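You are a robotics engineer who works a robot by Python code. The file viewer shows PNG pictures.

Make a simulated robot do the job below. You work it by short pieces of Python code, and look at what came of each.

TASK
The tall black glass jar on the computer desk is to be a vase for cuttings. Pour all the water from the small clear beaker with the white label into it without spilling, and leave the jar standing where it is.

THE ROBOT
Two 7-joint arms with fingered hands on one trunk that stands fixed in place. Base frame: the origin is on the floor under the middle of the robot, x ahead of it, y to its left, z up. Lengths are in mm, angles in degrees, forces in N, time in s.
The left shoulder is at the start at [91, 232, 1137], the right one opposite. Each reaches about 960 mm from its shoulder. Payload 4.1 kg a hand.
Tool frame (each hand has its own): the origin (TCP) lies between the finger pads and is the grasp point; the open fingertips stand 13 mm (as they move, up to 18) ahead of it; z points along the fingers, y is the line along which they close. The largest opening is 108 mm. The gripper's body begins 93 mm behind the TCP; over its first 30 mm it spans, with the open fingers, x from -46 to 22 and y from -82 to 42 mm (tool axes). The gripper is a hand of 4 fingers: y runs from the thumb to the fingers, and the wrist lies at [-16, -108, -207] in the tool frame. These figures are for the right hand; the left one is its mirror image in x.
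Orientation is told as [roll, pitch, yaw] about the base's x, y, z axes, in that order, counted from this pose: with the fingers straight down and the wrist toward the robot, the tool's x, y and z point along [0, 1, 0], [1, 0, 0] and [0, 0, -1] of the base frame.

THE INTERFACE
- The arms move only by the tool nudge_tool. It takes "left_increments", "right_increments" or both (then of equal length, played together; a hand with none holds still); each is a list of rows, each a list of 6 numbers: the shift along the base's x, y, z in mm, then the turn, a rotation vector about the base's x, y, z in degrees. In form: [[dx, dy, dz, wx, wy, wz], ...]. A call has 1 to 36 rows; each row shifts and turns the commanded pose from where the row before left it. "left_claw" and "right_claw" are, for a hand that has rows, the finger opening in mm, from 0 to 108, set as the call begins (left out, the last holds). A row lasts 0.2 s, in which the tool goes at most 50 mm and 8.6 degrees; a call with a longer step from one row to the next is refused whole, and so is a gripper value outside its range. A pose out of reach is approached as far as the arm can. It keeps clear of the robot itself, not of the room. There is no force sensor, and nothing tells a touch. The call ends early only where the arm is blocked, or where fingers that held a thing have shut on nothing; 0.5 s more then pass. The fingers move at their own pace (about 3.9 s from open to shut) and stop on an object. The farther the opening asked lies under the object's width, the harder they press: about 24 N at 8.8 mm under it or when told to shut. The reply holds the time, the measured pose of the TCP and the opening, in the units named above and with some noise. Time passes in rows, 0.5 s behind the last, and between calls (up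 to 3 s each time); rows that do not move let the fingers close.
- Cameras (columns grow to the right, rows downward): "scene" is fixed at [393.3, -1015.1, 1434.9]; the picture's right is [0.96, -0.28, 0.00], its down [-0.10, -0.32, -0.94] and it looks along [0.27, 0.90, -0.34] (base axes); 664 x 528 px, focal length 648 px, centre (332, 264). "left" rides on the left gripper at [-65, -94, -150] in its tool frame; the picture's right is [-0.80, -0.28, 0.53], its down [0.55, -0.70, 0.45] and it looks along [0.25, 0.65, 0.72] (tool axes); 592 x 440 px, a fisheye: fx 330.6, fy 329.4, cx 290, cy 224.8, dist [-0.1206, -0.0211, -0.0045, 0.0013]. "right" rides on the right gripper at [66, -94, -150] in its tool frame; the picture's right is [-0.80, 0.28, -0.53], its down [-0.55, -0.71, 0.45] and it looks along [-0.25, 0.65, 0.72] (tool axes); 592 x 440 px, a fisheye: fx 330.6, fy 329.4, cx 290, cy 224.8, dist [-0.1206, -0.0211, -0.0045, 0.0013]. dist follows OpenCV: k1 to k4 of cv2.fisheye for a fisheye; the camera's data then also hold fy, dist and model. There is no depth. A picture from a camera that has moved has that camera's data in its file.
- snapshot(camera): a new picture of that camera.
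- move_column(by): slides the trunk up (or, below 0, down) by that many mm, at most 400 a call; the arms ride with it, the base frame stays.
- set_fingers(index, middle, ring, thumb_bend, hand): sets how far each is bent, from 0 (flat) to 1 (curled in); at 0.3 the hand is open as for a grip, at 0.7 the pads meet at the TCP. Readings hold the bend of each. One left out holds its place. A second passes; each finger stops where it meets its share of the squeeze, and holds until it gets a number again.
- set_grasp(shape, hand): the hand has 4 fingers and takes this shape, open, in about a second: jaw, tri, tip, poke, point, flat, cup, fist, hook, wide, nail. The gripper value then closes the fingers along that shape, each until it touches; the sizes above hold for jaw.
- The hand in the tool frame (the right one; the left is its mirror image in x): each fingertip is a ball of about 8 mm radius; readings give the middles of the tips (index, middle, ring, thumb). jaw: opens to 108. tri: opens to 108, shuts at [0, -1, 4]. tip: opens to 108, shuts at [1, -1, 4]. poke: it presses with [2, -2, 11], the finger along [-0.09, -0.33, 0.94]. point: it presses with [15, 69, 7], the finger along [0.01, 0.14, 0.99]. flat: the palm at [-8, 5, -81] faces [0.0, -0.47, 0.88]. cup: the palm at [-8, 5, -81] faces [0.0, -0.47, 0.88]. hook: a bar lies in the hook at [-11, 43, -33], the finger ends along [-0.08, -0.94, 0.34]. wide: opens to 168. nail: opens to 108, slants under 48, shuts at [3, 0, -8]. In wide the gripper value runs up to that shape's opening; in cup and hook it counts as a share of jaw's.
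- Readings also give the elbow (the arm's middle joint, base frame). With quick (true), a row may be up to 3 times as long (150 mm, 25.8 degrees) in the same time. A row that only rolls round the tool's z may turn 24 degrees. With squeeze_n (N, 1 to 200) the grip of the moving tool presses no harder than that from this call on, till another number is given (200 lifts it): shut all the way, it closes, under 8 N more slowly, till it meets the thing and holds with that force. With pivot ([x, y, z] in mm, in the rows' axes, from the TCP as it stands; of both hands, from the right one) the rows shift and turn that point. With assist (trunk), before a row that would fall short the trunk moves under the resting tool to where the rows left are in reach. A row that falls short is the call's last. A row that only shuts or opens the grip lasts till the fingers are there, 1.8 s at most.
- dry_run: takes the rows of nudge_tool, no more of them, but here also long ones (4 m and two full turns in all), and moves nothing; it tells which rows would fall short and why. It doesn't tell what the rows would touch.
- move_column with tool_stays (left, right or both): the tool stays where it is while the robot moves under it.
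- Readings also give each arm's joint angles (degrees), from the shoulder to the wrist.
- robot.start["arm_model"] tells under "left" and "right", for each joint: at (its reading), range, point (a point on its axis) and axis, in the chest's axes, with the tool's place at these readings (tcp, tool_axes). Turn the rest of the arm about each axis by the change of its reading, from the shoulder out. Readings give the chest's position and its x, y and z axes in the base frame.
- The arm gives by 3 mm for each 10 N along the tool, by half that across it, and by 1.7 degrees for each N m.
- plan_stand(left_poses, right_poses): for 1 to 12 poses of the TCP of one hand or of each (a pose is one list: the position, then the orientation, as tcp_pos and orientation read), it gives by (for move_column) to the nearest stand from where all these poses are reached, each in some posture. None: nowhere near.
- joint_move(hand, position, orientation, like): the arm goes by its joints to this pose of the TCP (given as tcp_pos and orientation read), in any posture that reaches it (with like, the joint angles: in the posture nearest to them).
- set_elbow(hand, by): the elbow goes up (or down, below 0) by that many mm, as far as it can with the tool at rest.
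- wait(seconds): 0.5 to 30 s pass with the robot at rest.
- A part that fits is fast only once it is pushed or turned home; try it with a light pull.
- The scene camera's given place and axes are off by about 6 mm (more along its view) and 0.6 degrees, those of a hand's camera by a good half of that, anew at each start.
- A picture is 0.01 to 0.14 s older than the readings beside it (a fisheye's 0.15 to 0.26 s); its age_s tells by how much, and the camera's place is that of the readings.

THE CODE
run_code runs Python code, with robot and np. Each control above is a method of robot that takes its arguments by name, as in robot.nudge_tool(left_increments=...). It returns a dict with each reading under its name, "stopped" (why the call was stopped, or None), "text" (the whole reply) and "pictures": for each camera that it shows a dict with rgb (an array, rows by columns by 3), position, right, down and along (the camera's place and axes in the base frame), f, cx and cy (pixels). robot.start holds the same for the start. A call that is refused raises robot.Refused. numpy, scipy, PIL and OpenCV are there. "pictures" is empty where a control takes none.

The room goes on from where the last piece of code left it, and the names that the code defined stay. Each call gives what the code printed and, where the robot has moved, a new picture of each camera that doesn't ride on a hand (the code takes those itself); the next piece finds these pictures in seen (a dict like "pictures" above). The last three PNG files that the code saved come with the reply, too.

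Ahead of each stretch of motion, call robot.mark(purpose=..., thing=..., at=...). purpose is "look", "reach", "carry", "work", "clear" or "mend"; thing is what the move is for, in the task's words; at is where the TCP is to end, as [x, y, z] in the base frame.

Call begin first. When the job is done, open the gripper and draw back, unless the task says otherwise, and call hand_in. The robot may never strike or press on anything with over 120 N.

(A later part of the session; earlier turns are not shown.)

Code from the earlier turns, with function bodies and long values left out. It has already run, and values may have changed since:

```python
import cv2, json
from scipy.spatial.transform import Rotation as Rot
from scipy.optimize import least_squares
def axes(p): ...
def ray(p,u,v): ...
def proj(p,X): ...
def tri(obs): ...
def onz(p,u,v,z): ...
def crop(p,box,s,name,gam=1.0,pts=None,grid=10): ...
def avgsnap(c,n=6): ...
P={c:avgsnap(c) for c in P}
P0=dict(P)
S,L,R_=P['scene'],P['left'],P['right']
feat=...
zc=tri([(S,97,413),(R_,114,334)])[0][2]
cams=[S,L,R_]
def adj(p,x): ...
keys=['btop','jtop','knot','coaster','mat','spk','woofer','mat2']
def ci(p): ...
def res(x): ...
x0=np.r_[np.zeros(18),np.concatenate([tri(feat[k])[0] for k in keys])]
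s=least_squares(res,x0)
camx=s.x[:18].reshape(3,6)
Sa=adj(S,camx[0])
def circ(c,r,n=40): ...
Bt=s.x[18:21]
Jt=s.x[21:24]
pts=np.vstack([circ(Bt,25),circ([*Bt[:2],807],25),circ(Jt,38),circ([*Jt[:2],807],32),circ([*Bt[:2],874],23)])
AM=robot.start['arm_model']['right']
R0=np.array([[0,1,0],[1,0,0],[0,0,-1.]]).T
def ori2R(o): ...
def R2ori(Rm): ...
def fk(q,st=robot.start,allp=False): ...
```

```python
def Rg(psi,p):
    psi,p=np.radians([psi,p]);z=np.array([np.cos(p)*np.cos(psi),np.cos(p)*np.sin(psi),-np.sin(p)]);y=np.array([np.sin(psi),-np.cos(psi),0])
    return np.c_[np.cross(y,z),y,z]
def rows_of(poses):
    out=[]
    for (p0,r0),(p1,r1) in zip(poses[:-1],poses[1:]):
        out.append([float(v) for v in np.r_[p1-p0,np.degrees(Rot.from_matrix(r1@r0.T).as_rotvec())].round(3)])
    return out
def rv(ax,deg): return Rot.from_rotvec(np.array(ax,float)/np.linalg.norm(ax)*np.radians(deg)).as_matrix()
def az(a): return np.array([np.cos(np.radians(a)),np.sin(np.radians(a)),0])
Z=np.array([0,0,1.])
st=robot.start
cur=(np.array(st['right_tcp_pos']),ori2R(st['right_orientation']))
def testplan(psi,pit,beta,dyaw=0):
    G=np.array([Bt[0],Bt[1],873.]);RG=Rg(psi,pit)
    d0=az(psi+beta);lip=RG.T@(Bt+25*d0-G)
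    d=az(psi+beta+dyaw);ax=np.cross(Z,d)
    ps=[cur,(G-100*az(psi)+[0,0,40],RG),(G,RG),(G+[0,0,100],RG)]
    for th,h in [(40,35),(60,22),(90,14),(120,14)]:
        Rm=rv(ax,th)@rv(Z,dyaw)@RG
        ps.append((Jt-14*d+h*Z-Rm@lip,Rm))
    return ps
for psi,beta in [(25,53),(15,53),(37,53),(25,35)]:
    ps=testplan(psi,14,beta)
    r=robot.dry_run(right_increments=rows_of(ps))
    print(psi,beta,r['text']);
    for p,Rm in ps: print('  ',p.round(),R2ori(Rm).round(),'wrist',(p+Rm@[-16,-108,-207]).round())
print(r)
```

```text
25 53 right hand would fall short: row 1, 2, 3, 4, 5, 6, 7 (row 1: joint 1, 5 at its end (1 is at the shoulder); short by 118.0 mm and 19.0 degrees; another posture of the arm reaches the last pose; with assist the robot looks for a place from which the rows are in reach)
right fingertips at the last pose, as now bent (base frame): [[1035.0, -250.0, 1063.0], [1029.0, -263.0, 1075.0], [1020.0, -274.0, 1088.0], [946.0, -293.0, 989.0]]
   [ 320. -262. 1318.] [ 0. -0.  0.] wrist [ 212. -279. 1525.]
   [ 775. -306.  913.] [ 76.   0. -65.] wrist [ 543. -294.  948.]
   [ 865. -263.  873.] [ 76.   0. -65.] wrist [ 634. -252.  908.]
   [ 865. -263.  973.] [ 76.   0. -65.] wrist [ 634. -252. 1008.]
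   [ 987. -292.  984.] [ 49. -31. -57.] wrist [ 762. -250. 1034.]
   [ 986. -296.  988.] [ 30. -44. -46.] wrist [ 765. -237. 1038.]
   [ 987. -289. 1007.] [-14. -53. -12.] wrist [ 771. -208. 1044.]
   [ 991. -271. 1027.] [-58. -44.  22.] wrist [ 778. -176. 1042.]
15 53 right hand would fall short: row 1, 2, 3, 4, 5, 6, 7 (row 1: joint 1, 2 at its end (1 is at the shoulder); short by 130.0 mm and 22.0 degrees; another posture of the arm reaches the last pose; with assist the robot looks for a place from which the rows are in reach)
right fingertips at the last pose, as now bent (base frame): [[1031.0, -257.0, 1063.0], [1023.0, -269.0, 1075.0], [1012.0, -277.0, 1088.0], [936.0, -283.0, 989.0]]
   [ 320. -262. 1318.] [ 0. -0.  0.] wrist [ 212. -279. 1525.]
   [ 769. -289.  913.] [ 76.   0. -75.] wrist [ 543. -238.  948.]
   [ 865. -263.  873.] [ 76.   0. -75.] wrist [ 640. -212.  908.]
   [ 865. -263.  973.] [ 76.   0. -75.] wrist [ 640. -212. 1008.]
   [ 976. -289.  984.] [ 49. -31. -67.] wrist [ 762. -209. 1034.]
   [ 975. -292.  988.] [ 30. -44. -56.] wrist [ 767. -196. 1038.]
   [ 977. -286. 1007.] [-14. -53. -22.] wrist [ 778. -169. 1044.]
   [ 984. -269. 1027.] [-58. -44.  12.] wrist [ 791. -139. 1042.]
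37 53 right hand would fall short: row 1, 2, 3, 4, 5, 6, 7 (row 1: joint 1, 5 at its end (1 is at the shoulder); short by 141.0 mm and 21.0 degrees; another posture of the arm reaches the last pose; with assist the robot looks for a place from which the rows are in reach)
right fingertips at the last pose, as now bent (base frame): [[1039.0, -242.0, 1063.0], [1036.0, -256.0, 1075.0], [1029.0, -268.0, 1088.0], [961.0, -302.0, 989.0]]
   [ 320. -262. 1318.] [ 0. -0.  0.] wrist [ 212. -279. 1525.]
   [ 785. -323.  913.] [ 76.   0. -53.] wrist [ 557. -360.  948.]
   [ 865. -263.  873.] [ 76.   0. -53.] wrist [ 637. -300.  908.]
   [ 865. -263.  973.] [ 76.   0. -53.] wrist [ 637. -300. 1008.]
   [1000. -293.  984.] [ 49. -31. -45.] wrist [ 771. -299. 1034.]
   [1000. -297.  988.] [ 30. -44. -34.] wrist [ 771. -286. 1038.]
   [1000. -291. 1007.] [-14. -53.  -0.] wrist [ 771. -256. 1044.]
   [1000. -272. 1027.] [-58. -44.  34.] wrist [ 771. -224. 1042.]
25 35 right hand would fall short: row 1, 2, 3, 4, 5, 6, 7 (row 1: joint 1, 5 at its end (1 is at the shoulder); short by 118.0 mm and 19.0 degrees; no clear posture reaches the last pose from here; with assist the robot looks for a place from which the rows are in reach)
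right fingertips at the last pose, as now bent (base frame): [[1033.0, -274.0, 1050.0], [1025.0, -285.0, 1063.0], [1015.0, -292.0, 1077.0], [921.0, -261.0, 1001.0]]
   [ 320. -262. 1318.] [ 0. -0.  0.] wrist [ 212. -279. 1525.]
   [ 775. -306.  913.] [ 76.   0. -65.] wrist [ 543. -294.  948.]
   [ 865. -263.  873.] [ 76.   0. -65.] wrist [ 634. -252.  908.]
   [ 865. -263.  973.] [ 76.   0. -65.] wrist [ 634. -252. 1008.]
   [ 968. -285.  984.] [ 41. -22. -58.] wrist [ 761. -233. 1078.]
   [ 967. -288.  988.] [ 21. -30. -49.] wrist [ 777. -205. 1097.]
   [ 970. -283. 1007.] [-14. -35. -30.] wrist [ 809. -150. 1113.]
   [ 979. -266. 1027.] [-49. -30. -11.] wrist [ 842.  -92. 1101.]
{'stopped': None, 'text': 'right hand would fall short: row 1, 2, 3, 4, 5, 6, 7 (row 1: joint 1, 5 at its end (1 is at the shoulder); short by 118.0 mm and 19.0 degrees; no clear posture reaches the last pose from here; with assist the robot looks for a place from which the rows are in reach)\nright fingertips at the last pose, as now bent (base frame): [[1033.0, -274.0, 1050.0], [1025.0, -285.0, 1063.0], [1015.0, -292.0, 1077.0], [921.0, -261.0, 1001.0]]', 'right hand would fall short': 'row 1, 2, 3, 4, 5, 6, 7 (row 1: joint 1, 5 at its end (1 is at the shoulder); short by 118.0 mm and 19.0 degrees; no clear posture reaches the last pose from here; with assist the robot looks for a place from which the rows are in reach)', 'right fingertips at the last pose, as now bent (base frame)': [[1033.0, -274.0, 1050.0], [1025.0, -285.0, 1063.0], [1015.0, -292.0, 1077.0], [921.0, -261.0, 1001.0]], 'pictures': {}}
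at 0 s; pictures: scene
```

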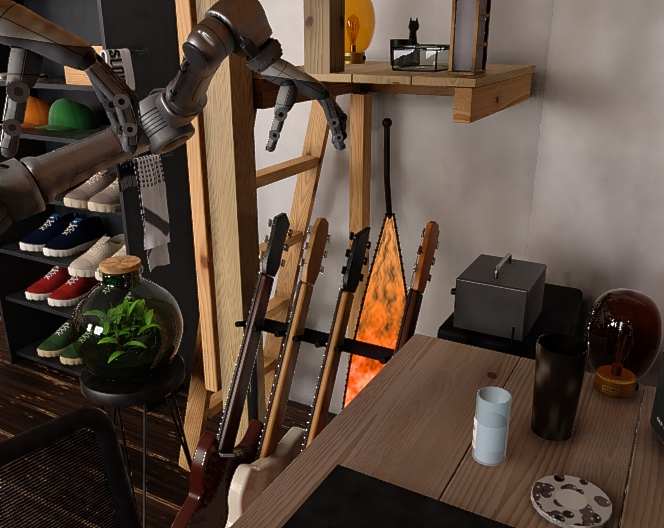

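```python
np.set_printoptions(suppress=True,linewidth=200)
lo,hi=np.array(AM['range']).T
AX=[np.array(a)/np.linalg.norm(a) for a in AM['axis']];PT=[np.array(p) for p in AM['point']]
def rod(a,t):
    K=np.array([[0,-a[2],a[1]],[a[2],0,-a[0]],[-a[1],a[0],0]]);return np.eye(3)+np.sin(t)*K+(1-np.cos(t))*K@K
TA=Rot.from_matrix(np.array(AM['tool_axes']).T).as_matrix()
CH=[np.array(st['chest position']),Rot.from_matrix(np.array(st['chest axes']).T).as_matrix()]
def fkj(q):
    Rm=CH[1].copy();t=CH[0].copy();ps=[];axs=[]
    for i in range(7):
        ps.append(Rm@PT[i]+t);axs.append(Rm@AX[i])
        Ri=rod(AX[i],np.radians(q[i]-AM['at'][i]));t=t+Rm@(PT[i]-Ri@PT[i]);Rm=Rm@Ri
    pos=Rm@np.array(AM['tcp'])+t;ps=np.array(ps);axs=np.array(axs)
    J=np.vstack([np.cross(axs,pos-ps).T,200*axs.T])
    return pos,Rm@TA,ps,J
def ik(p,Rm,q,n=60,m=0):
    q=np.array(q,float)
    for i in range(n):
        a,b,ps,J=fkj(q);e=np.r_[p-a,200*Rot.from_matrix(Rm@b.T).as_rotvec()]
        if np.linalg.norm(e)<.05:break
        dq=np.degrees(J.T@np.linalg.solve(J@J.T+25*np.eye(6),e));dq*=min(1,15/np.abs(dq).max())
        q=np.clip(q+dq,lo+m,hi-m)
    return q,np.linalg.norm(e)
rng=np.random.default_rng(0)
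ps=testplan(25,14,53)
for i in [2,5,7]:
    sol=[]
    for k in range(120):
        q,e=ik(*ps[i],rng.uniform(lo,hi))
        if e<.5: sol.append(q)
    sol.sort(key=lambda q:(np.sign(q[5]),q[2]))
    print('pose',i,len(sol))
    for q in sol[::max(1,len(sol)//24)]:print(q.round(),fkj(q)[2][3].round())
```

```text
pose 2 50
[  94.   40. -147.   80.   -1.  -58. -117.] [ 452. -358. 1172.]
[  87.   45. -134.   80.   -5.  -58. -128.] [ 439. -395. 1143.]
[  78.   49. -116.   79.   -9.  -58. -141.] [ 420. -429. 1098.]
[  74.   50. -109.   79.  -11.  -57. -145.] [ 413. -438. 1080.]
[  66.   50.  -96.   78.  -14.  -56. -154.] [ 398. -449. 1043.]
[  62.   49.  -90.   78.  -15.  -56. -158.] [ 391. -452. 1026.]
[  59.   49.  -83.   77.  -17.  -55. -163.] [ 383. -453. 1006.]
[ 42.  38. -50.  75. -25. -49. 172.] [ 345. -422.  905.]
[ 42.  38. -50.  75. -25. -49. 172.] [ 345. -422.  905.]
[ 42.  38. -50.  75. -25. -49. 172.] [ 345. -422.  905.]
[ 42.  38. -50.  75. -25. -49. 172.] [ 345. -422.  905.]
[ 42.  38. -50.  75. -25. -49. 172.] [ 345. -422.  905.]
[ 39.  34. -43.  75. -27. -47. 166.] [ 337. -406.  883.]
[ 33.  15. -14.  73. -33. -38. 137.] [ 316. -307.  820.]
[ 33.   9.  -5.  73. -33. -35. 127.] [ 314. -269.  812.]
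[ 34.   2.   3.  73. -33. -33. 117.] [ 314. -233.  811.]
[ 35.  -0.   7.  73. -33. -32. 112.] [ 315. -215.  812.]
[ 47. -18.  41.  76. -22. -27.  68.] [ 337. -101.  863.]
[ 48. -19.  43.  76. -20. -27.  64.] [339. -95. 869.]
[ 50. -21.  48.  77. -18. -27.  59.] [343. -85. 879.]
[ 87. -21. 112.  83.   8. -35. -13.] [ 409.  -37. 1043.]
[102.  -5. 147.  83.  13. -45. -49.] [ 449.  -94. 1144.]
[  49.  -20.   65.   77. -164.   27. -162.] [ 337. -100.  864.]
[  53.  -22.   73.   77. -160.   27. -172.] [345. -83. 882.]
[  53.  -22.   73.   77. -160.   27. -172.] [345. -83. 882.]
pose 5 76
[  94.   35. -136.   52.   18.  -44.  161.] [ 463. -322. 1169.]
[ 78.  38. -92.  48.  -1. -47. 134.] [ 452. -357. 1085.]
[ 66.  30. -56.  43. -19. -44. 114.] [ 444. -334. 1015.]
[ 62.  20. -24.  39. -38. -38.  98.] [ 440. -286.  977.]
[ 62.  13.  -3.  37. -52. -32.  90.] [ 439. -250.  968.]
[ 67.   1.  38.  35. -83. -20.  80.] [ 442. -188.  980.]
[  71.   -3.   62.   36. -107.  -12.   82.] [ 444. -162.  996.]
[ 97.  -3. 117.  49.   7.  -6. -82.] [ 460. -125. 1133.]
[ 98.  -2. 120.  51.  14.  -8. -92.] [ 460. -126. 1139.]
[ 103.    6.  147.   55.   34.  -21. -136.] [ 465. -158. 1181.]
[ 100.   28. -133.   40. -144.   38.  -39.] [ 469. -266. 1192.]
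[  96.   32. -118.   42. -153.   42.  -47.] [ 467. -293. 1182.]
[  90.   36.  -97.   44. -164.   45.  -57.] [ 463. -324. 1159.]
[  90.   36.  -97.   44. -164.   45.  -57.] [ 463. -324. 1159.]
[  90.   36.  -97.   44. -164.   45.  -57.] [ 463. -324. 1159.]
[ 66.  31. -27.  52. 164.  45. -97.] [ 443. -345. 1023.]
[ 71.  -5.  72.  54. 155.  13. 172.] [ 438. -154.  987.]
[ 71.  -5.  72.  54. 155.  13. 172.] [ 438. -154.  987.]
[ 71.  -5.  72.  54. 155.  13. 172.] [ 438. -154.  987.]
[ 74.  -6.  80.  52. 164.   9. 156.] [ 440. -145.  998.]
[ 74.  -6.  80.  52. 164.   9. 156.] [ 440. -145.  998.]
[  77.   -7.   88.   44. -164.    1.  117.] [ 444. -139. 1012.]
[  77.   -7.   88.   44. -164.    1.  117.] [ 444. -139. 1012.]
[  77.   -7.   88.   44. -164.    1.  117.] [ 444. -139. 1012.]
[ 98.   0. 131.  36. -63.   9. -24.] [ 463. -138. 1138.]
[100.   4. 147.  35. -83.  15. -20.] [ 466. -150. 1153.]
pose 7 77
[  92.   28. -130.   43.   11.  -51.  100.] [ 472. -283. 1142.]
[ 80.  29. -93.  37. -12. -49.  82.] [ 466. -299. 1079.]
[ 78.  28. -85.  36. -16. -48.  79.] [ 464. -297. 1067.]
[ 75.  26. -73.  34. -24. -46.  75.] [ 462. -291. 1049.]
[ 71.  23. -57.  31. -36. -43.  69.] [ 459. -278. 1029.]
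[ 68.  16. -27.  28. -61. -36.  62.] [ 455. -249. 1007.]
[ 68.  14. -20.  27. -67. -34.  62.] [ 454. -242. 1004.]
[ 67.  12. -11.  27. -75. -32.  61.] [ 453. -233. 1001.]
[  69.    1.   44.   30. -135.  -17.   66.] [ 447. -183.  995.]
[ 74.  -6.  71.  44. 164.  -4. 103.] [ 442. -144. 1002.]
[  89.  -10.   95.   52.   51.   -5. -165.] [ 447.  -97. 1083.]
[ 94.  -8. 113.  53.  59. -15. 172.] [ 450.  -99. 1110.]
[ 101.   16. -147.   31. -141.   42.  -89.] [ 471. -196. 1174.]
[  99.   21. -128.   34. -156.   46.  -95.] [ 473. -225. 1174.]
[  96.   24. -115.   36. -164.   48. -100.] [ 474. -243. 1169.]
[  96.   24. -115.   36. -164.   48. -100.] [ 474. -243. 1169.]
[  96.   24. -115.   36. -164.   48. -100.] [ 474. -243. 1169.]
[  96.   24. -115.   36. -164.   48. -100.] [ 474. -243. 1169.]
[  80.   30.  -63.   44.  164.   50. -125.] [ 468. -302. 1100.]
[  80.   30.  -63.   44.  164.   50. -125.] [ 468. -303. 1100.]
[  73.   27.  -42.   47.  153.   47. -137.] [ 462. -304. 1059.]
[  65.   14.   -1.   51.  133.   35. -161.] [ 448. -256.  991.]
[ 67.  -1.  39.  53. 121.  18. 172.] [ 440. -176.  980.]
[ 91.  -7.  96.  35. -18.  11. -99.] [ 453. -110. 1100.]
[ 95.  -4. 119.  29. -51.  19. -86.] [ 459. -122. 1121.]
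[ 98.  -1. 135.  27. -69.  23. -82.] [ 461. -130. 1133.]
at 0 s; pictures: none, as the robot has not moved
```

```python
print('monitor foot',onz(R_,417,423,810),onz(R_,423,363,810),'kbd',onz(R_,295,291,820),onz(R_,338,395,820),'chess',onz(L,531,96,810),'spk corners',onz(R_,287,134,810),onz(L,516,84,810))
def ik_el(p,Rm,q,ez):
    f=lambda q:(lambda a,b,ps,J:np.r_[p-a,200*Rot.from_matrix(Rm@b.T).as_rotvec(),.2*(ps[3][2]-ez)])(*fkj(q))
    s=least_squares(f,q);return s.x,np.linalg.norm(s.fun[:6])
def dense(ps,mm=25,deg=6):
    out=[ps[0]]
    for (p0,r0),(p1,r1) in zip(ps[:-1],ps[1:]):
        w=Rot.from_matrix(r1@r0.T).as_rotvec();n=int(max(np.linalg.norm(p1-p0)/mm,np.degrees(np.linalg.norm(w))/deg))+1
        for i in range(1,n+1):out.append((p0+(p1-p0)*i/n,Rot.from_rotvec(w*i/n).as_matrix()@r0))
    return out
def follow(ps,q):
    Q=[];E=[]
    for p,Rm in ps:
        q,e=ik(p,Rm,q,20);Q.append(q);E.append(e)
    return np.array(Q),np.array(E)
for pit in [20,26,32]:
  for psi in [30,42,54]:
    for beta,dyaw in [(53,0),(53,30-psi),(45,38-psi)]:
      for ez in [1150]:
        ps=testplan(psi,pit,beta,dyaw)
        q,e=ik_el(*ps[2],[80,50,-100,78,-150,50,-20],ez)
        Q,E=follow(dense(ps[2:]),q)
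        print(pit,psi,beta,dyaw,'g',q.round(),'end',Q[-1].round(),'j5min',Q[:,4].min().round(),'j6min',Q[:,5].min().round(),'err',E.max().round(1))
```

```text
monitor foot [  398.27040418 -1111.07831346   810.        ] [  635.12537555 -1068.57274732   810.        ] kbd [ 636.08502704 -498.35375908  820.        ] [ 420.96287687 -711.30224744  820.        ] chess [ 987.16825718 -574.2456096   810.        ] spk corners [1161.88843922 -290.66602674  810.        ] [1054.07715698 -570.44916204  810.        ]
20 30 53 0 g [  85.   49. -106.   80. -173.   50.   16.] end [  99.   15. -147.   29. -146.   43.  -88.] j5min -173.0 j6min 28.0 err 30.1
20 30 53 0 g [  85.   49. -106.   80. -173.   50.   16.] end [  99.   15. -147.   29. -146.   43.  -88.] j5min -173.0 j6min 28.0 err 30.1
20 30 45 8 g [  85.   49. -106.   80. -173.   50.   16.] end [  99.   15. -147.   21. -127.   37. -108.] j5min -173.0 j6min 13.0 err 30.1
20 42 53 0 g [  84.   53. -106.   80. -185.   36.   21.] end [ 100.   20. -147.   39. -164.   40.  -68.] j5min -185.0 j6min 15.0 err 45.0
20 42 53 -12 g [  84.   53. -106.   80. -185.   36.   21.] end [  96.   22. -123.   33. -164.   48.  -96.] j5min -185.0 j6min 32.0 err 45.0
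20 42 45 -4 g [  84.   53. -106.   80. -185.   36.   21.] end [  96.   21. -114.   26. -155.   44. -114.] j5min -185.0 j6min 26.0 err 45.0
20 54 53 0 g [  84.   54. -110.   78. -207.   26.   39.] end [ 68.   7.  31.  27. -61.  10.   6.] j5min -207.0 j6min -90.0 err 1218.9
20 54 53 -24 g [  84.   54. -110.   78. -207.   26.   39.] end [  97.   21. -126.   33. -162.   47.  -95.] j5min -207.0 j6min 11.0 err 2.5
20 54 45 -16 g [  84.   54. -110.   78. -207.   26.   39.] end [  98.   16. -141.   22. -133.   39. -109.] j5min -207.0 j6min 11.0 err 2.5
26 30 53 0 g [  84.   51. -101.   79. -165.   47.    2.] end [  94.   14. -135.   21. -153.   47.  -98.] j5min -165.0 j6min 35.0 err 0.0
26 30 53 0 g [  84.   51. -101.   79. -165.   47.    2.] end [  94.   14. -135.   21. -153.   47.  -98.] j5min -165.0 j6min 35.0 err 0.0
26 30 45 8 g [  84.   51. -101.   79. -165.   47.    2.] end [  93.   11. -135.    9. -136.   40. -118.] j5min -165.0 j6min 25.0 err 0.0
26 42 53 0 g [  83.   54. -101.   78. -172.   32.    2.] end [  98.   17. -147.   34. -163.   44.  -75.] j5min -172.0 j6min 14.0 err 9.7
26 42 53 -12 g [  83.   54. -101.   78. -172.   32.    2.] end [  94.   14. -137.   21. -152.   47.  -98.] j5min -172.0 j6min 30.0 err 9.7
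26 42 45 -4 g [  83.   54. -101.   78. -172.   32.    2.] end [  93.   11. -140.    8. -130.   39. -118.] j5min -172.0 j6min 23.0 err 9.7
26 54 53 0 g [  83.   55. -103.   75. -186.   18.   12.] end [  99.   18. -147.   39. -164.   42.  -52.] j5min -186.0 j6min -6.0 err 91.0
26 54 53 -24 g [  83.   55. -103.   75. -186.   18.   12.] end [  95.   12. -147.   19. -143.   45.  -96.] j5min -186.0 j6min 11.0 err 0.2
26 54 45 -16 g [  83.   55. -103.   75. -186.   18.   12.] end [  93.   10. -147.    7. -124.   39. -118.] j5min -186.0 j6min 11.0 err 0.2
32 30 53 0 g [  84.   51.  -97.   77. -156.   46.  -12.] end [  89.   12. -117.   14. -164.   50. -105.] j5min -164.0 j6min 39.0 err 53.0
32 30 53 0 g [  84.   51.  -97.   77. -156.   46.  -12.] end [  89.   12. -117.   14. -164.   50. -105.] j5min -164.0 j6min 39.0 err 53.0
32 30 45 8 g [  84.   51.  -97.   77. -156.   46.  -12.] end [  89.    8. -101.    2. -164.   43. -124.] j5min -164.0 j6min 32.0 err 86.6
32 42 53 0 g [  83.   55.  -97.   75. -157.   30.  -18.] end [  95.   14. -147.   26. -160.   45.  -82.] j5min -160.0 j6min 20.0 err 0.0
32 42 53 -12 g [  83.   55.  -97.   75. -157.   30.  -18.] end [  87.    8. -108.    4. -164.   44. -109.] j5min -164.0 j6min 29.0 err 32.8
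32 42 45 -4 g [  83.   55.  -97.   75. -157.   30.  -18.] end [  91.   15. -103.   17. -164.   51. -120.] j5min -164.0 j6min 28.0 err 72.0
32 54 53 0 g [  83.   56.  -99.   68. -153.   12.  -27.] end [  96.   16. -147.   33. -164.   45.  -61.] j5min -164.0 j6min -3.0 err 203.2
32 54 53 -24 g [  83.   56.  -99.   68. -153.   12.  -27.] end [  88.   10. -110.    8. -164.   46. -107.] j5min -164.0 j6min 8.0 err 23.3
32 54 45 -16 g [  83.   56.  -99.   68. -153.   12.  -27.] end [  91.   15. -103.   17. -164.   51. -120.] j5min -164.0 j6min 8.0 err 108.9
at 0 s; pictures: none, as the robot has not moved
```

```python
def ik3(p,Rm,q,j3,n=40):
    q=np.array(q,float);q[2]=j3;idx=[0,1,3,4,5,6]
    for i in range(n):
        a,b,ps,J=fkj(q);e=np.r_[p-a,200*Rot.from_matrix(Rm@b.T).as_rotvec()]
        if np.linalg.norm(e)<.05:break
        J=J[:,idx];dq=np.degrees(J.T@np.linalg.solve(J@J.T+9*np.eye(6),e));dq*=min(1,15/np.abs(dq).max());q[idx]+=dq
    return q,np.linalg.norm(e)
def marg(q): return min((q-lo).min(),(hi-q).min())
def best(p,Rm,q0,j3s):
    b=(-99,None)
    for j3 in j3s:
        q,e=ik3(p,Rm,q0,j3)
        if e<.5 and marg(q)>b[0]:b=(marg(q),q)
    return b
import time;t0=time.time()
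for pit in [16,22,28]:
  for psi in [20,30,42]:
    ps=testplan(psi,pit,53,0)
    m,q=best(*ps[2],[85,50,-100,78,-150,50,-20],range(-145,-90,6));m2,q2=best(*ps[3],[85,50,-100,78,-150,50,-20],range(-145,-90,6))
    print('A grasp',pit,psi,round(m),q.round(),fkj(q)[2][3].round(),round(m2))
for pit in [16,22,28]:
  for psi in [20,30,42]:
   for beta in [45,53,65]:
    ps=testplan(psi,pit,beta,0);o=[]
    for i in [4,5,7]:
        m,q=best(*ps[i],[90,30,-100,45,-150,50,-70],range(-145,-90,6));o.append(round(m))
    print('A pour',pit,psi,beta,o,None if q is None else q.round())
for pit in [16,22,28]:
  for psi in [20,30,42]:
    ps=testplan(psi,pit,53,0)
    q,e=ik_el(*ps[2],[60,49,-80,77,-10,-50,170],1000);print('C',pit,psi,q.round())
print(time.time()-t0)
```

```text
A grasp 16 20 6 [ 100.   31. -139.   76. -158.   57.   45.] [ 466. -287. 1198.] 9
A grasp 16 30 -7 [ 101.   31. -145.   79. -171.   52.   56.] [ 464. -292. 1204.] -3
A grasp 16 42 -25 [  74.   55.  -91.   80. -189.   36.   14.] [ 400. -461. 1106.] -10
A grasp 22 20 10 [ 100.   35. -133.   76. -154.   54.   32.] [ 460. -311. 1205.] 15
A grasp 22 30 -2 [ 103.   32. -145.   78. -166.   46.   48.] [ 461. -292. 1220.] 5
A grasp 22 42 -13 [  76.   55.  -91.   79. -177.   33.    1.] [ 401. -460. 1119.] 4
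A grasp 28 20 15 [  99.   39. -127.   75. -149.   51.   18.] [ 455. -332. 1207.] 22
A grasp 28 30 5 [ 103.   36. -139.   77. -159.   41.   32.] [ 455. -315. 1227.] 15
A grasp 28 42 0 [  78.   56.  -91.   76. -164.   31.  -14.] [ 403. -457. 1129.] 17
A pour 16 20 45 [27, 29, -99] None
A pour 16 20 53 [21, 20, 14] [  96.   17. -127.   24. -150.   48. -103.]
A pour 16 20 65 [14, 8, -8] [  97.   19. -145.   39. -172.   52.  -63.]
A pour 16 30 45 [26, 26, 14] [  95.   17. -115.   16. -145.   44. -121.]
A pour 16 30 53 [17, 14, 8] [ 100.   20. -139.   35. -154.   43.  -86.]
A pour 16 30 65 [4, -1, -24] [  96.   22. -145.   42. -188.   50.  -50.]
A pour 16 42 45 [30, 26, 14] [ 100.   23. -127.   33. -150.   37. -104.]
A pour 16 42 53 [8, -1, -8] [ 101.   22. -145.   42. -172.   38.  -65.]
A pour 16 42 65 [-25, -28, -45] [  92.   25. -145.   37. -209.   49.  -31.]
A pour 22 20 45 [32, 26, -99] None
A pour 22 20 53 [26, 26, -12] [  90.   11.  -97.    9. -176.   48. -114.]
A pour 22 20 65 [20, 14, -4] [  95.   16. -145.   32. -168.   53.  -70.]
A pour 22 30 45 [32, 30, -99] None
A pour 22 30 53 [26, 20, 8] [  97.   16. -139.   28. -152.   46.  -92.]
A pour 22 30 65 [14, 6, -19] [  94.   20. -145.   37. -183.   52.  -56.]
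A pour 22 42 45 [28, 29, 14] [  98.   19. -133.   26. -146.   39. -105.]
A pour 22 42 53 [26, 14, -3] [  99.   20. -145.   38. -167.   42.  -72.]
A pour 22 42 65 [-7, -15, -38] [  91.   22. -145.   35. -202.   51.  -39.]
A pour 28 20 45 [27, 13, -99] None
A pour 28 20 53 [27, 21, -99] None
A pour 28 20 65 [26, 19, -1] [  90.   12. -145.   19. -165.   52.  -77.]
A pour 28 30 45 [30, 24, -99] None
A pour 28 30 53 [29, 26, 9] [  92.   12. -133.   17. -155.   47. -101.]
A pour 28 30 65 [20, 13, -15] [  91.   16. -145.   29. -179.   53.  -63.]
A pour 28 42 45 [25, 26, 14] [  95.   14. -133.   17. -145.   41. -111.]
A pour 28 42 53 [25, 22, 1] [  97.   17. -145.   32. -163.   45.  -78.]
A pour 28 42 65 [16, 0, -33] [  89.   19. -145.   29. -197.   52.  -46.]
C 16 20 [ 59.  46. -81.  78. -12. -61. 192.]
C 16 30 [ 56.  50. -78.  77. -18. -47. 192.]
C 16 42 [ 54.  52. -75.  72. -30. -28. 198.]
C 22 20 [ 58.  46. -77.  80.  -6. -62. 181.]
C 22 30 [ 56.  50. -75.  80.  -9. -49. 179.]
C 22 42 [ 54.  52. -72.  76. -14. -30. 178.]
C 28 20 [ 58.  46. -73.  82.   1. -64. 171.]
C 28 30 [ 56.  49. -71.  82.  -1. -51. 167.]
C 28 42 [ 54.  52. -68.  79.  -1. -35. 161.]
1.646829605102539
at 0 s; pictures: none, as the robot has not moved
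```

```python
q0=np.array(st['right_joint angles'])
def approach(ps,j3=-130,n=10):
    q1,e=ik3(*ps[1],[85,50,-100,78,-150,50,-20],j3)
    out=[cur];Q=[]
    for s_ in np.linspace(0,1,n+1)[1:-1]:
        q=q0+(q1-q0)*s_;a,b,pp,J=fkj(q);out.append((a,b));Q.append((q,pp))
    return out,Q,q1
ps=testplan(20,22,48,15)
ap,Q,q1=approach(ps);print(q1.round())
for (a,b),(q,pp) in zip(ap[1:],Q):print(a.round(),R2ori(b).round(),'el',pp[3].round(),'wr',pp[5].round())
for args in [(20,22,48,15),(20,22,53,10),(15,22,48,20),(25,26,48,13),(20,16,48,10),(10,20,48,22)]:
    ps=testplan(*args);ap,Q,q1=approach(ps)
    r=robot.dry_run(right_increments=rows_of(ap+ps[1:]+ps[-2:0:-1]))
    print(args,r['text'].split('\n')[0])
```

```text
[ 105.   50. -130.  102. -161.   66.   32.]
[ 380. -331. 1294.] [ 14.   0. -21.] el [  35. -551. 1336.] wr [ 255. -356. 1491.]
[ 446. -386. 1244.] [ 25.   6. -39.] el [  65. -580. 1292.] wr [ 313. -411. 1435.]
[ 510. -417. 1177.] [ 31.  13. -53.] el [ 107. -597. 1254.] wr [ 374. -435. 1366.]
[ 569. -425. 1101.] [ 33.  18. -66.] el [ 157. -601. 1223.] wr [ 433. -429. 1292.]
[ 619. -412. 1029.] [ 34.  19. -75.] el [ 212. -592. 1202.] wr [ 482. -399. 1218.]
[ 660. -389.  967.] [ 37.  18. -81.] el [ 267. -570. 1193.] wr [ 516. -354. 1148.]
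[ 693. -361.  922.] [ 43.  14. -84.] el [ 318. -537. 1194.] wr [ 534. -308. 1085.]
[ 721. -336.  897.] [ 51.  10. -82.] el [ 362. -495. 1207.] wr [ 541. -273. 1032.]
[ 747. -314.  894.] [ 60.   5. -77.] el [ 396. -446. 1229.] wr [ 543. -258.  994.]
(20, 22, 48, 15) every row is in reach
(20, 22, 53, 10) every row is in reach
(15, 22, 48, 20) every row is in reach
(25, 26, 48, 13) right hand would fall short: row 10 (row 10: joint 5 at its end (1 is at the shoulder); short by 3.0 mm and 1.0 degrees; another posture of the arm reaches the last pose; with assist the robot looks for a place from which the rows are in reach)
(20, 16, 48, 10) every row is in reach
(10, 20, 48, 22) every row is in reach
at 0 s; pictures: scene
```

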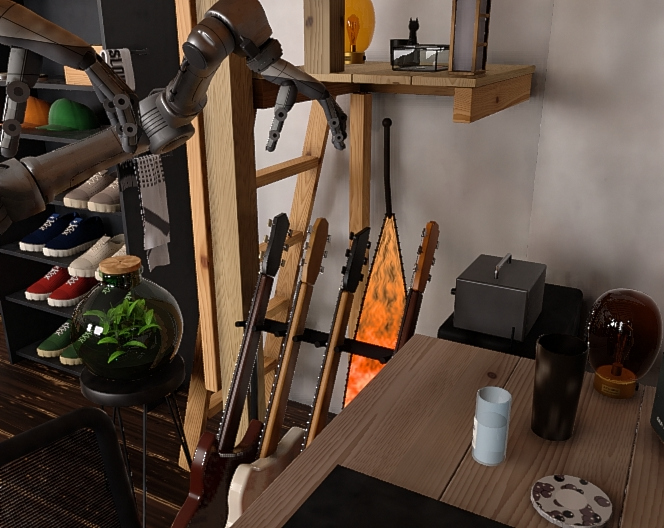

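```python
PSI,PIT,BETA,DYAW=18,20,50,14
RG=Rg(PSI,PIT);G=np.array([Bt[0],Bt[1],873.]);PRE=G-115*RG[:,2]+[0,0,5]
def bez(Ps,s):
    Ps=[np.array(p,float) for p in Ps]
    while len(Ps)>1: Ps=[a+(b-a)*s for a,b in zip(Ps[:-1],Ps[1:])]
    return Ps[0]
def ease(n,a=.25,b=None):
    b=a if b is None else b
    t=(np.arange(n)+.5)/n;v=np.minimum(1,np.minimum(t/max(a,1e-6),(1-t)/max(b,1e-6)));return np.r_[0,np.cumsum(v)/v.sum()]
def reachpath(by,n=22):
    o0=np.array(st['right_orientation']);o1=R2ori(RG)
    return [(bez([cur[0],[450,by,1270],PRE-170*RG[:,2]+[0,0,25],PRE],s),ori2R(bez([o0,[22,4,-45],[38,6,-74],o1],s))) for s in ease(n)]
def stat(rows):
    a=np.array(rows);return len(a),np.linalg.norm(a[:,:3],axis=1).max().round(1),np.linalg.norm(a[:,3:],axis=1).max().round(1)
ps=testplan(PSI,PIT,BETA,DYAW)
for by in [-280,-340,-400,-460]:
    path=reachpath(by)
    r=robot.dry_run(right_increments=rows_of(path+ps[2:]+ps[-2:0:-1]))
    Q,E=follow(path,q0)
    print(by,stat(rows_of(path)),r['text'].split('\n')[0],Q[-1].round(),E.max().round(1),np.abs(np.diff(Q,axis=0)).max(0).round(),Q[:,1].max())
```

```text
-280 (22, np.float64(41.2), np.float64(8.1)) right hand would fall short: row 17, 18, 19, 20, 21, 22, 23, 24, 25, 26, 27, 28, 29, 30, 31, 32, 33, 34 (row 17: joint 1, 2 at its end (1 is at the shoulder); short by 24.0 mm and 3.0 degrees; another posture of the arm reaches the last pose; with assist the robot looks for a place from which the rows are in reach) [ -66.  147.   53.  102. -161.   69.   33.] 216.3 [13.  3. 11.  3. 13.  8. 17.] 147.0
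-340 (22, np.float64(41.0), np.float64(8.1)) right hand would fall short: row 17, 18, 19, 20, 21, 22, 23, 24, 25, 26, 27, 28, 29, 30, 31, 32, 33, 34 (row 17: joint 1, 2 at its end (1 is at the shoulder); short by 21.0 mm and 3.0 degrees; another posture of the arm reaches the last pose; with assist the robot looks for a place from which the rows are in reach) [ -66.  147.   53.  102. -161.   69.   33.] 216.3 [14.  4. 12.  3. 14.  8. 18.] 147.0
-400 (22, np.float64(41.2), np.float64(8.1)) right hand would fall short: row 17, 18, 19, 20, 21, 22, 23, 24, 25, 26, 27, 28, 29, 30, 31, 32, 33, 34 (row 17: joint 1, 2 at its end (1 is at the shoulder); short by 19.0 mm and 3.0 degrees; another posture of the arm reaches the last pose; with assist the robot looks for a place from which the rows are in reach) [ -66.  147.   53.  102. -161.   69.   33.] 216.3 [14.  6. 12.  3. 13.  8. 20.] 147.0
-460 (22, np.float64(41.6), np.float64(8.1)) right hand would fall short: row 17, 18, 19, 20, 21, 22, 23, 24, 25, 26, 27, 28, 29, 30, 31, 32, 33, 34 (row 17: joint 1, 2 at its end (1 is at the shoulder); short by 17.0 mm and 2.0 degrees; another posture of the arm reaches the last pose; with assist the robot looks for a place from which the rows are in reach) [ -66.  147.   53.  102. -161.   69.   33.] 216.3 [14.  7. 13.  3. 13.  9. 20.] 147.0
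at 0 s; pictures: scene
```

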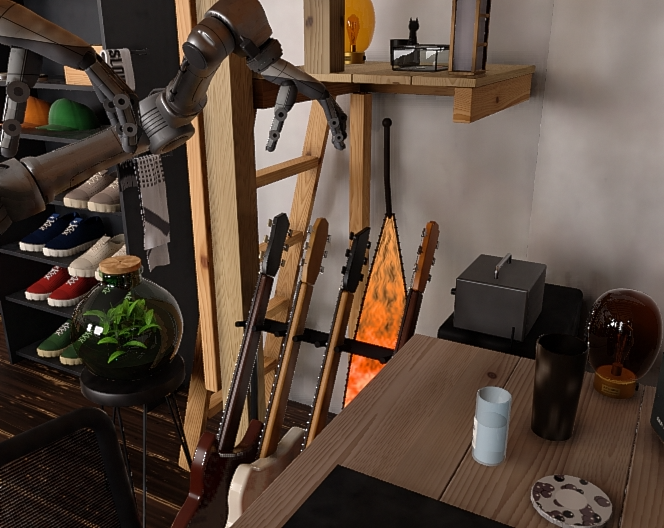

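```python
PRE=G-120*RG[:,2]+[0,0,20];print(PRE,R2ori(RG))
hull=np.array([[x,y,z] for x in(-51,25) for y in(-70,78) for z in(-140,18)])
for j3 in [-125,-132,-138]:
    q1,e=ik3(PRE,RG,[85,50,-100,78,-150,50,-20],j3);print(j3,q1.round(1),e)
    ps=testplan(PSI,PIT,BETA,DYAW);ps[1]=(PRE,RG)
    Q,E=follow(dense(ps[1:]),q1);print(' pour follow min',Q.min(0).round(),'max',Q.max(0).round(),E.max().round(1))
q1,e=ik3(PRE,RG,[85,50,-100,78,-150,50,-20],-132)
path=[cur]
for s_ in ease(22)[1:]:
    a,b,pp,J=fkj(q0+(q1-q0)*s_);a=a+(1-s_)*(cur[0]-fkj(q0)[0]);path.append((a,b))
    H=a+hull@b.T;print(a.round(),R2ori(b).round(),'low',H[:,2].min().round(),'beaker gap',(np.linalg.norm(H[:,:2]-Bt[:2],axis=1).min()-25).round(),pp[3].round())
Q,E=follow(path,q0);print(Q.round()[::2],E.max())
print(stat(rows_of(path)),robot.dry_run(right_increments=rows_of(path+ps[2:]+ps[-2:0:-1]))['text'])
```

```text
[ 757.99449182 -298.16183892  934.0424172 ] [ 70.   0. -72.]
-125 [ 103.9   54.2 -125.   105.7 -161.1   71.2   28.8] 0.0017890131699241476
 pour follow min [  94.   15. -147.   26. -161.   26.  -96.] max [ 105.   54. -121.  106. -130.   71.   29.] 0.0
-132 [ 108.    50.1 -132.   105.2 -159.5   69.8   34.9] 0.040698250536597515
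 pour follow min [  97.   15. -147.   26. -160.   24.  -96.] max [ 108.   50. -128.  105. -125.   70.   35.] 0.0
-138 [ 111.1   46.1 -138.   104.8 -158.    68.3   40.5] 9.8388846803335e-05
 pour follow min [  99.   15. -147.   26. -158.   22.  -96.] max [ 111.   46. -133.  105. -122.   68.   41.] 0.0
[ 324. -266. 1317.] [ 1. -0. -1.] low 1298.0 beaker gap 438.0 [  18. -513. 1377.]
[ 334. -278. 1314.] [ 3. -1. -5.] low 1292.0 beaker gap 426.0 [  20. -520. 1370.]
[ 351. -298. 1307.] [  7.  -1. -11.] low 1282.0 beaker gap 408.0 [  24. -532. 1358.]
[ 375. -323. 1295.] [ 13.   0. -19.] low 1266.0 beaker gap 387.0 [  31. -546. 1341.]
[ 406. -353. 1273.] [ 19.   3. -28.] low 1237.0 beaker gap 365.0 [  44. -563. 1319.]
[ 444. -382. 1240.] [ 24.   7. -38.] low 1194.0 beaker gap 345.0 [  64. -580. 1293.]
[ 482. -403. 1201.] [ 28.  11. -47.] low 1147.0 beaker gap 330.0 [  88. -591. 1269.]
[ 519. -414. 1158.] [ 30.  15. -56.] low 1098.0 beaker gap 316.0 [ 116. -599. 1248.]
[ 553. -417. 1114.] [ 32.  18. -63.] low 1050.0 beaker gap 300.0 [ 147. -601. 1229.]
[ 585. -412. 1070.] [ 32.  19. -70.] low 1004.0 beaker gap 259.0 [ 180. -598. 1215.]
[ 613. -401. 1028.] [ 33.  20. -76.] low 962.0 beaker gap 223.0 [ 214. -590. 1205.]
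[ 637. -387.  991.] [ 34.  19. -80.] low 924.0 beaker gap 191.0 [ 248. -578. 1199.]
[ 659. -371.  959.] [ 37.  17. -83.] low 893.0 beaker gap 163.0 [ 280. -561. 1198.]
[ 677. -355.  934.] [ 41.  15. -84.] low 869.0 beaker gap 140.0 [ 311. -541. 1201.]
[ 694. -340.  917.] [ 45.  12. -84.] low 853.0 beaker gap 122.0 [ 339. -517. 1208.]
[ 710. -327.  907.] [ 51.   9. -83.] low 844.0 beaker gap 109.0 [ 364. -490. 1219.]
[ 725. -316.  906.] [ 57.   7. -81.] low 845.0 beaker gap 99.0 [ 384. -460. 1233.]
[ 737. -309.  911.] [ 62.   4. -78.] low 852.0 beaker gap 93.0 [ 398. -435. 1247.]
[ 747. -304.  919.] [ 66.   2. -76.] low 862.0 beaker gap 90.0 [ 406. -414. 1259.]
[ 753. -301.  927.] [ 68.   1. -74.] low 871.0 beaker gap 88.0 [ 411. -399. 1268.]
[ 757. -299.  932.] [ 70.   0. -72.] low 878.0 beaker gap 87.0 [ 414. -390. 1273.]
[ 758. -298.  934.] [ 70.   0. -72.] low 880.0 beaker gap 87.0 [ 414. -387. 1275.]
[[  28.  133.   23.  108.  -50.   86. -143.]
 [  29.  131.   21.  108.  -52.   86. -139.]
 [  33.  125.   13.  107.  -60.   86. -127.]
 [  39.  112.    1.  107.  -75.   88. -106.]
 [  46.  104.  -16.  106.  -87.   84.  -86.]
 [  49.   90.  -24.  106. -103.   88.  -67.]
 [  51.   78.  -32.  106. -119.   91.  -50.]
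 [  52.   68.  -38.  107. -136.   92.  -38.]
 [  51.   62.  -43.  108. -153.   91.  -29.]
 [  54.   61.  -52.  109. -164.   84.  -21.]
 [  68.   64.  -73.  108. -164.   78.   -6.]
 [  81.   64.  -91.  108. -164.   75.    5.]] 22.96732720677002
(22, np.float64(58.5), np.float64(12.8)) every row is in reach
right fingertips at the last pose, as now bent (base frame): [[781.0, -353.0, 942.0], [775.0, -356.0, 924.0], [766.0, -359.0, 909.0], [736.0, -239.0, 928.0]]
at 0 s; pictures: scene
```

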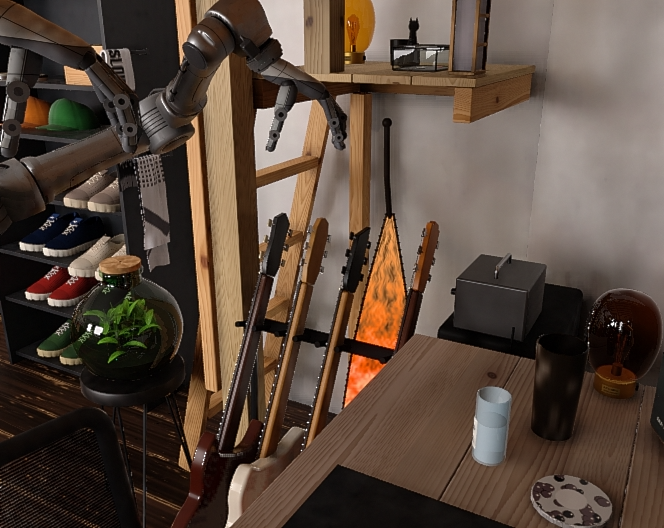

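```python
PRE=np.array([760,-296,945.]);RP=Rg(15,29)
q1,e=ik3(PRE,RP,[85,50,-100,78,-150,50,-20],-124);print(q1.round(1),e)
for s_ in np.linspace(.5,1,7):
    a,b,pp,J=fkj(q0+(q1-q0)*s_);print(a.round(),(a+hull@b.T)[:,2].min().round())
robot.mark(purpose='reach',thing='small clear beaker with the white label',at=[float(v) for v in G.round()])
r=robot.joint_move(hand='right',position=PRE.tolist(),orientation=R2ori(RP).round(2).tolist(),like=q1.round(1).tolist())
print(r['text']);last=r
P={c:avgsnap(c) for c in P};P1=dict(P)
crop(P['right'],(0,0,592,440),2,'r.png',0.7,grid=40)
crop(P['left'],(0,0,592,440),2,'l.png',0.7,grid=40)
```

```text
[ 107.9   54.2 -124.   102.3 -147.1   67.1   16.1] 0.012548671781219696
[ 603. -392. 1068.] 1000.0
[ 639. -371. 1019.] 950.0
[ 669. -349.  978.] 911.0
[ 694. -328.  948.] 883.0
[ 717. -312.  932.] 869.0
[ 738. -302.  930.] 872.0
[ 760. -296.  945.] 892.0
t: 1.5
left_tcp_pos: [668.6, 84.2, 1244.3]
left_orientation: [0.0, 0.2, 0.1]
left_width: 107.6
left_shape: jaw
left_bend: [0.3, 0.3, 0.3, 0.3]
left_fingertips: [[-8.5, 61.3, 3.7], [10.7, 61.3, 3.7], [27.4, 62.7, 0.2], [7.6, -61.7, 1.7]]
left_joint angles: [99.5, 44.0, -48.3, 95.4, 72.6, -106.3, 66.4]
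left_elbow: [434.6, 354.6, 1259.2]
right_tcp_pos: [373.4, -322.1, 1299.0]
right_orientation: [14.1, 0.3, -18.4]
right_width: 107.8
right_shape: jaw
right_bend: [0.3, 0.3, 0.3, 0.3]
right_fingertips: [[9.0, 60.7, 4.3], [-9.6, 61.6, 4.2], [-27.4, 61.7, -0.1], [-6.8, -60.7, 2.5]]
right_joint angles: [37.3, 125.1, 8.9, 107.5, -59.0, 85.6, -126.9]
right_elbow: [36.1, -553.6, 1333.9]
trunk travel left (down, up): [-619.0, 321.0]
chest position: [3.8, 0.3, 1111.7]
chest axes: [[1.0, 0.0001, -0.0022], [-0.0001, 1.0, -0.0004], [0.0022, 0.0004, 1.0]]
stopped (right hand): the arm was blocked; the commanded pose is now the measured one
at 2 s; pictures: scene, r.png, l.png
```

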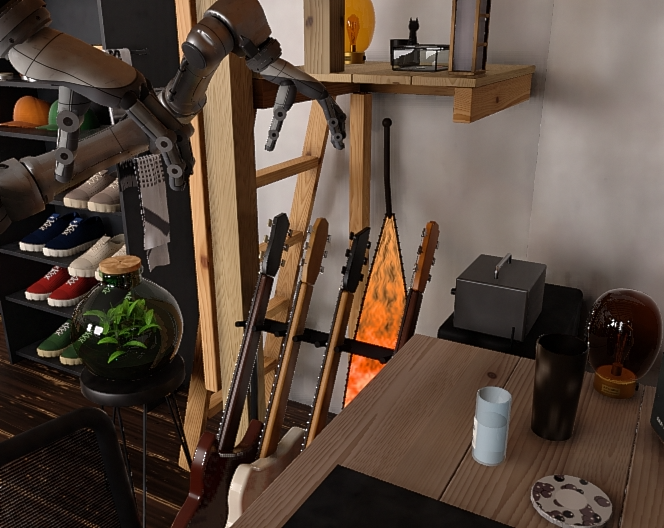

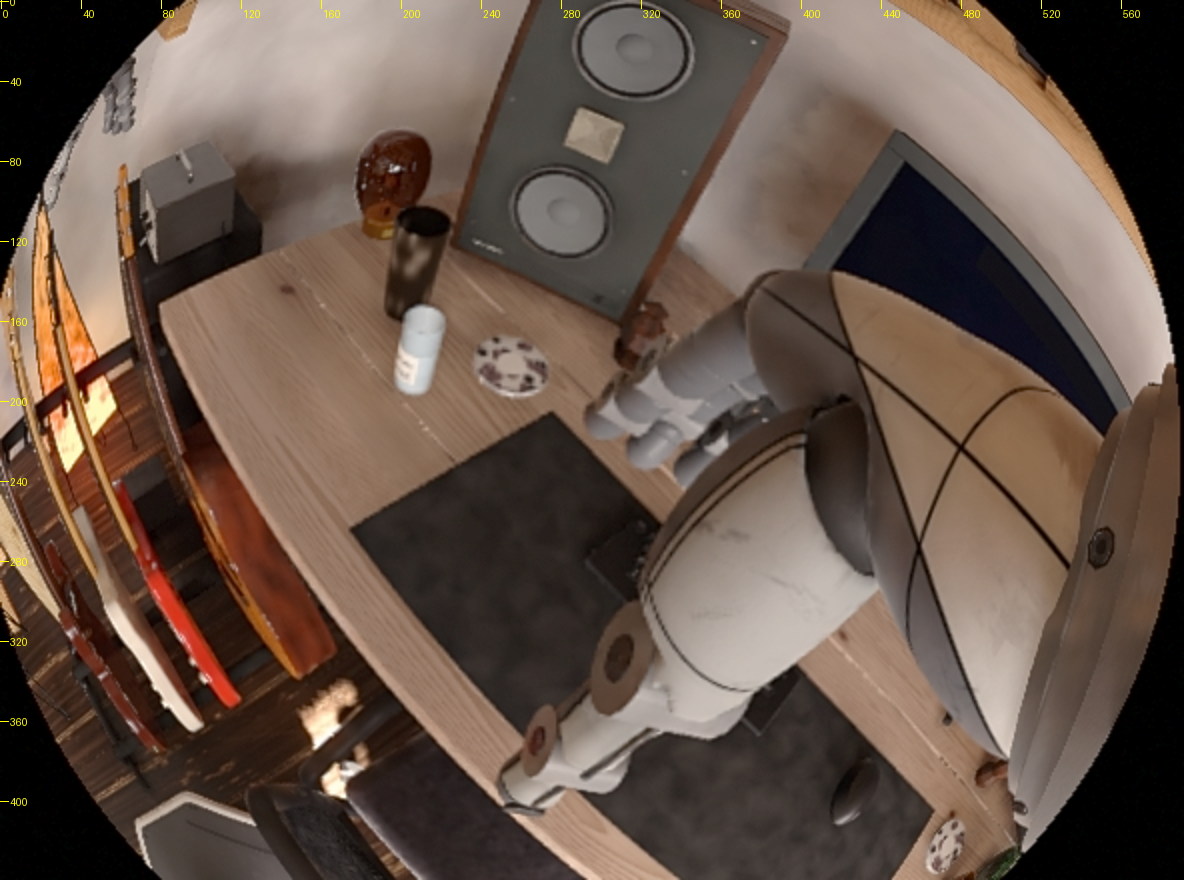

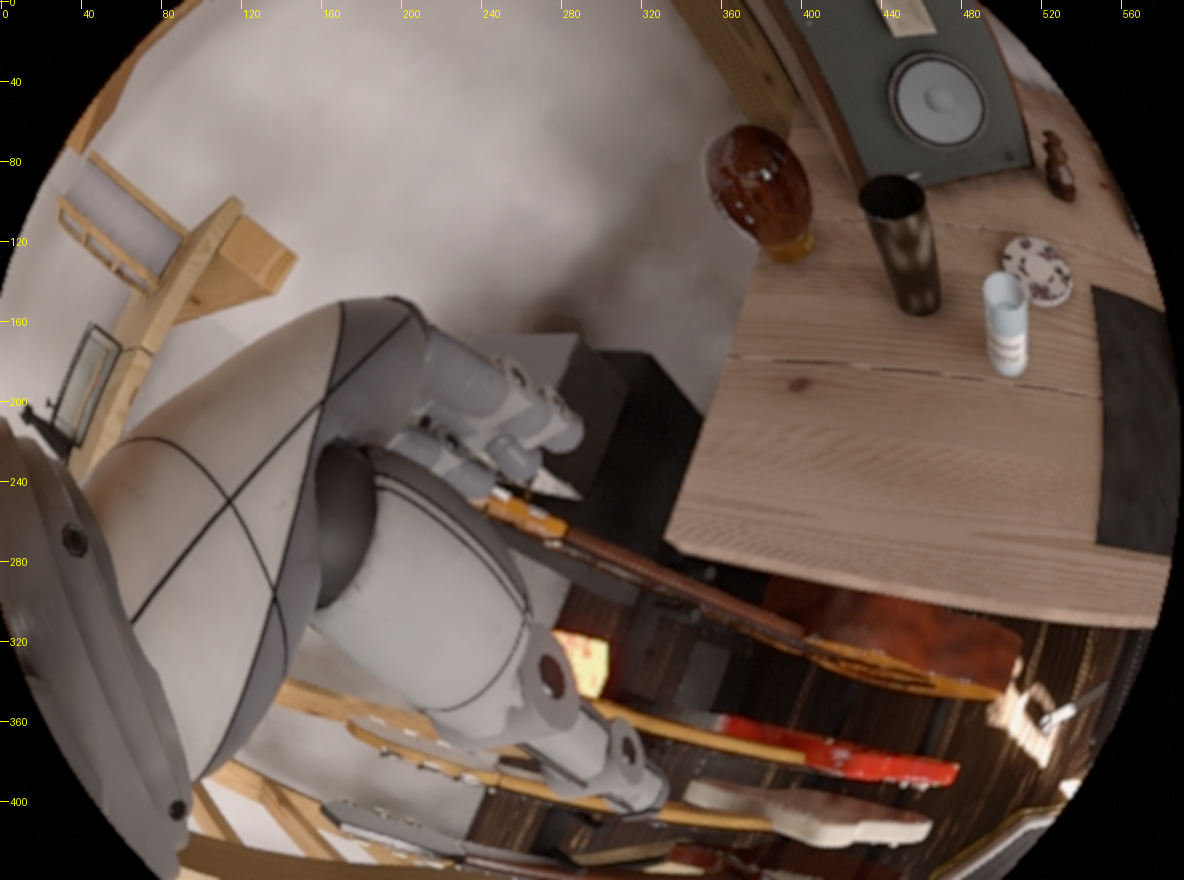

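```python
def rect(p,azm,el,name,f=350,W=1100,H=800,gam=.6):
    a=az(azm)*np.cos(np.radians(el))+Z*np.sin(np.radians(el));rt=np.cross(a,Z);rt/=np.linalg.norm(rt);dn=np.cross(a,rt)
    u,v=np.meshgrid(np.arange(W),np.arange(H));D=a+((u-W/2)/f)[...,None]*rt+((v-H/2)/f)[...,None]*dn
    D=D.reshape(-1,3);uv=proj(p,p['position']+D*1000);ok=(D@p['along'])/np.linalg.norm(D,axis=1)>np.cos(np.radians(72));uv[~ok]=-10
    uv=uv.reshape(H,W,2).astype(np.float32)
    im=cv2.remap(p['rgb'],uv[...,0],uv[...,1],cv2.INTER_CUBIC)
    q=dict(rgb=im,position=p['position'],right=rt,down=dn,along=a,f=f,cx=W/2,cy=H/2)
    crop(q,(0,0,W,H),1,name,gam,grid=100);return q
V0=rect(P0['right'],-46,-15,'a.png');V1=rect(P1['right'],-46,-15,'r.png');VL=rect(P1['left'],30,-15,'l.png')
print(P1['right']['position'],fkj(last['right_joint angles'])[2].round())
```

```text
[ 294.9 -265.5 1459.7] [[  69. -166. 1113.]
 [  82. -238. 1117.]
 [  61. -334. 1176.]
 [  33. -551. 1335.]
 [ 110. -521. 1408.]
 [ 247. -353. 1496.]
 [ 281. -353. 1454.]]
at 2 s; pictures: a.png, r.png, l.png
```

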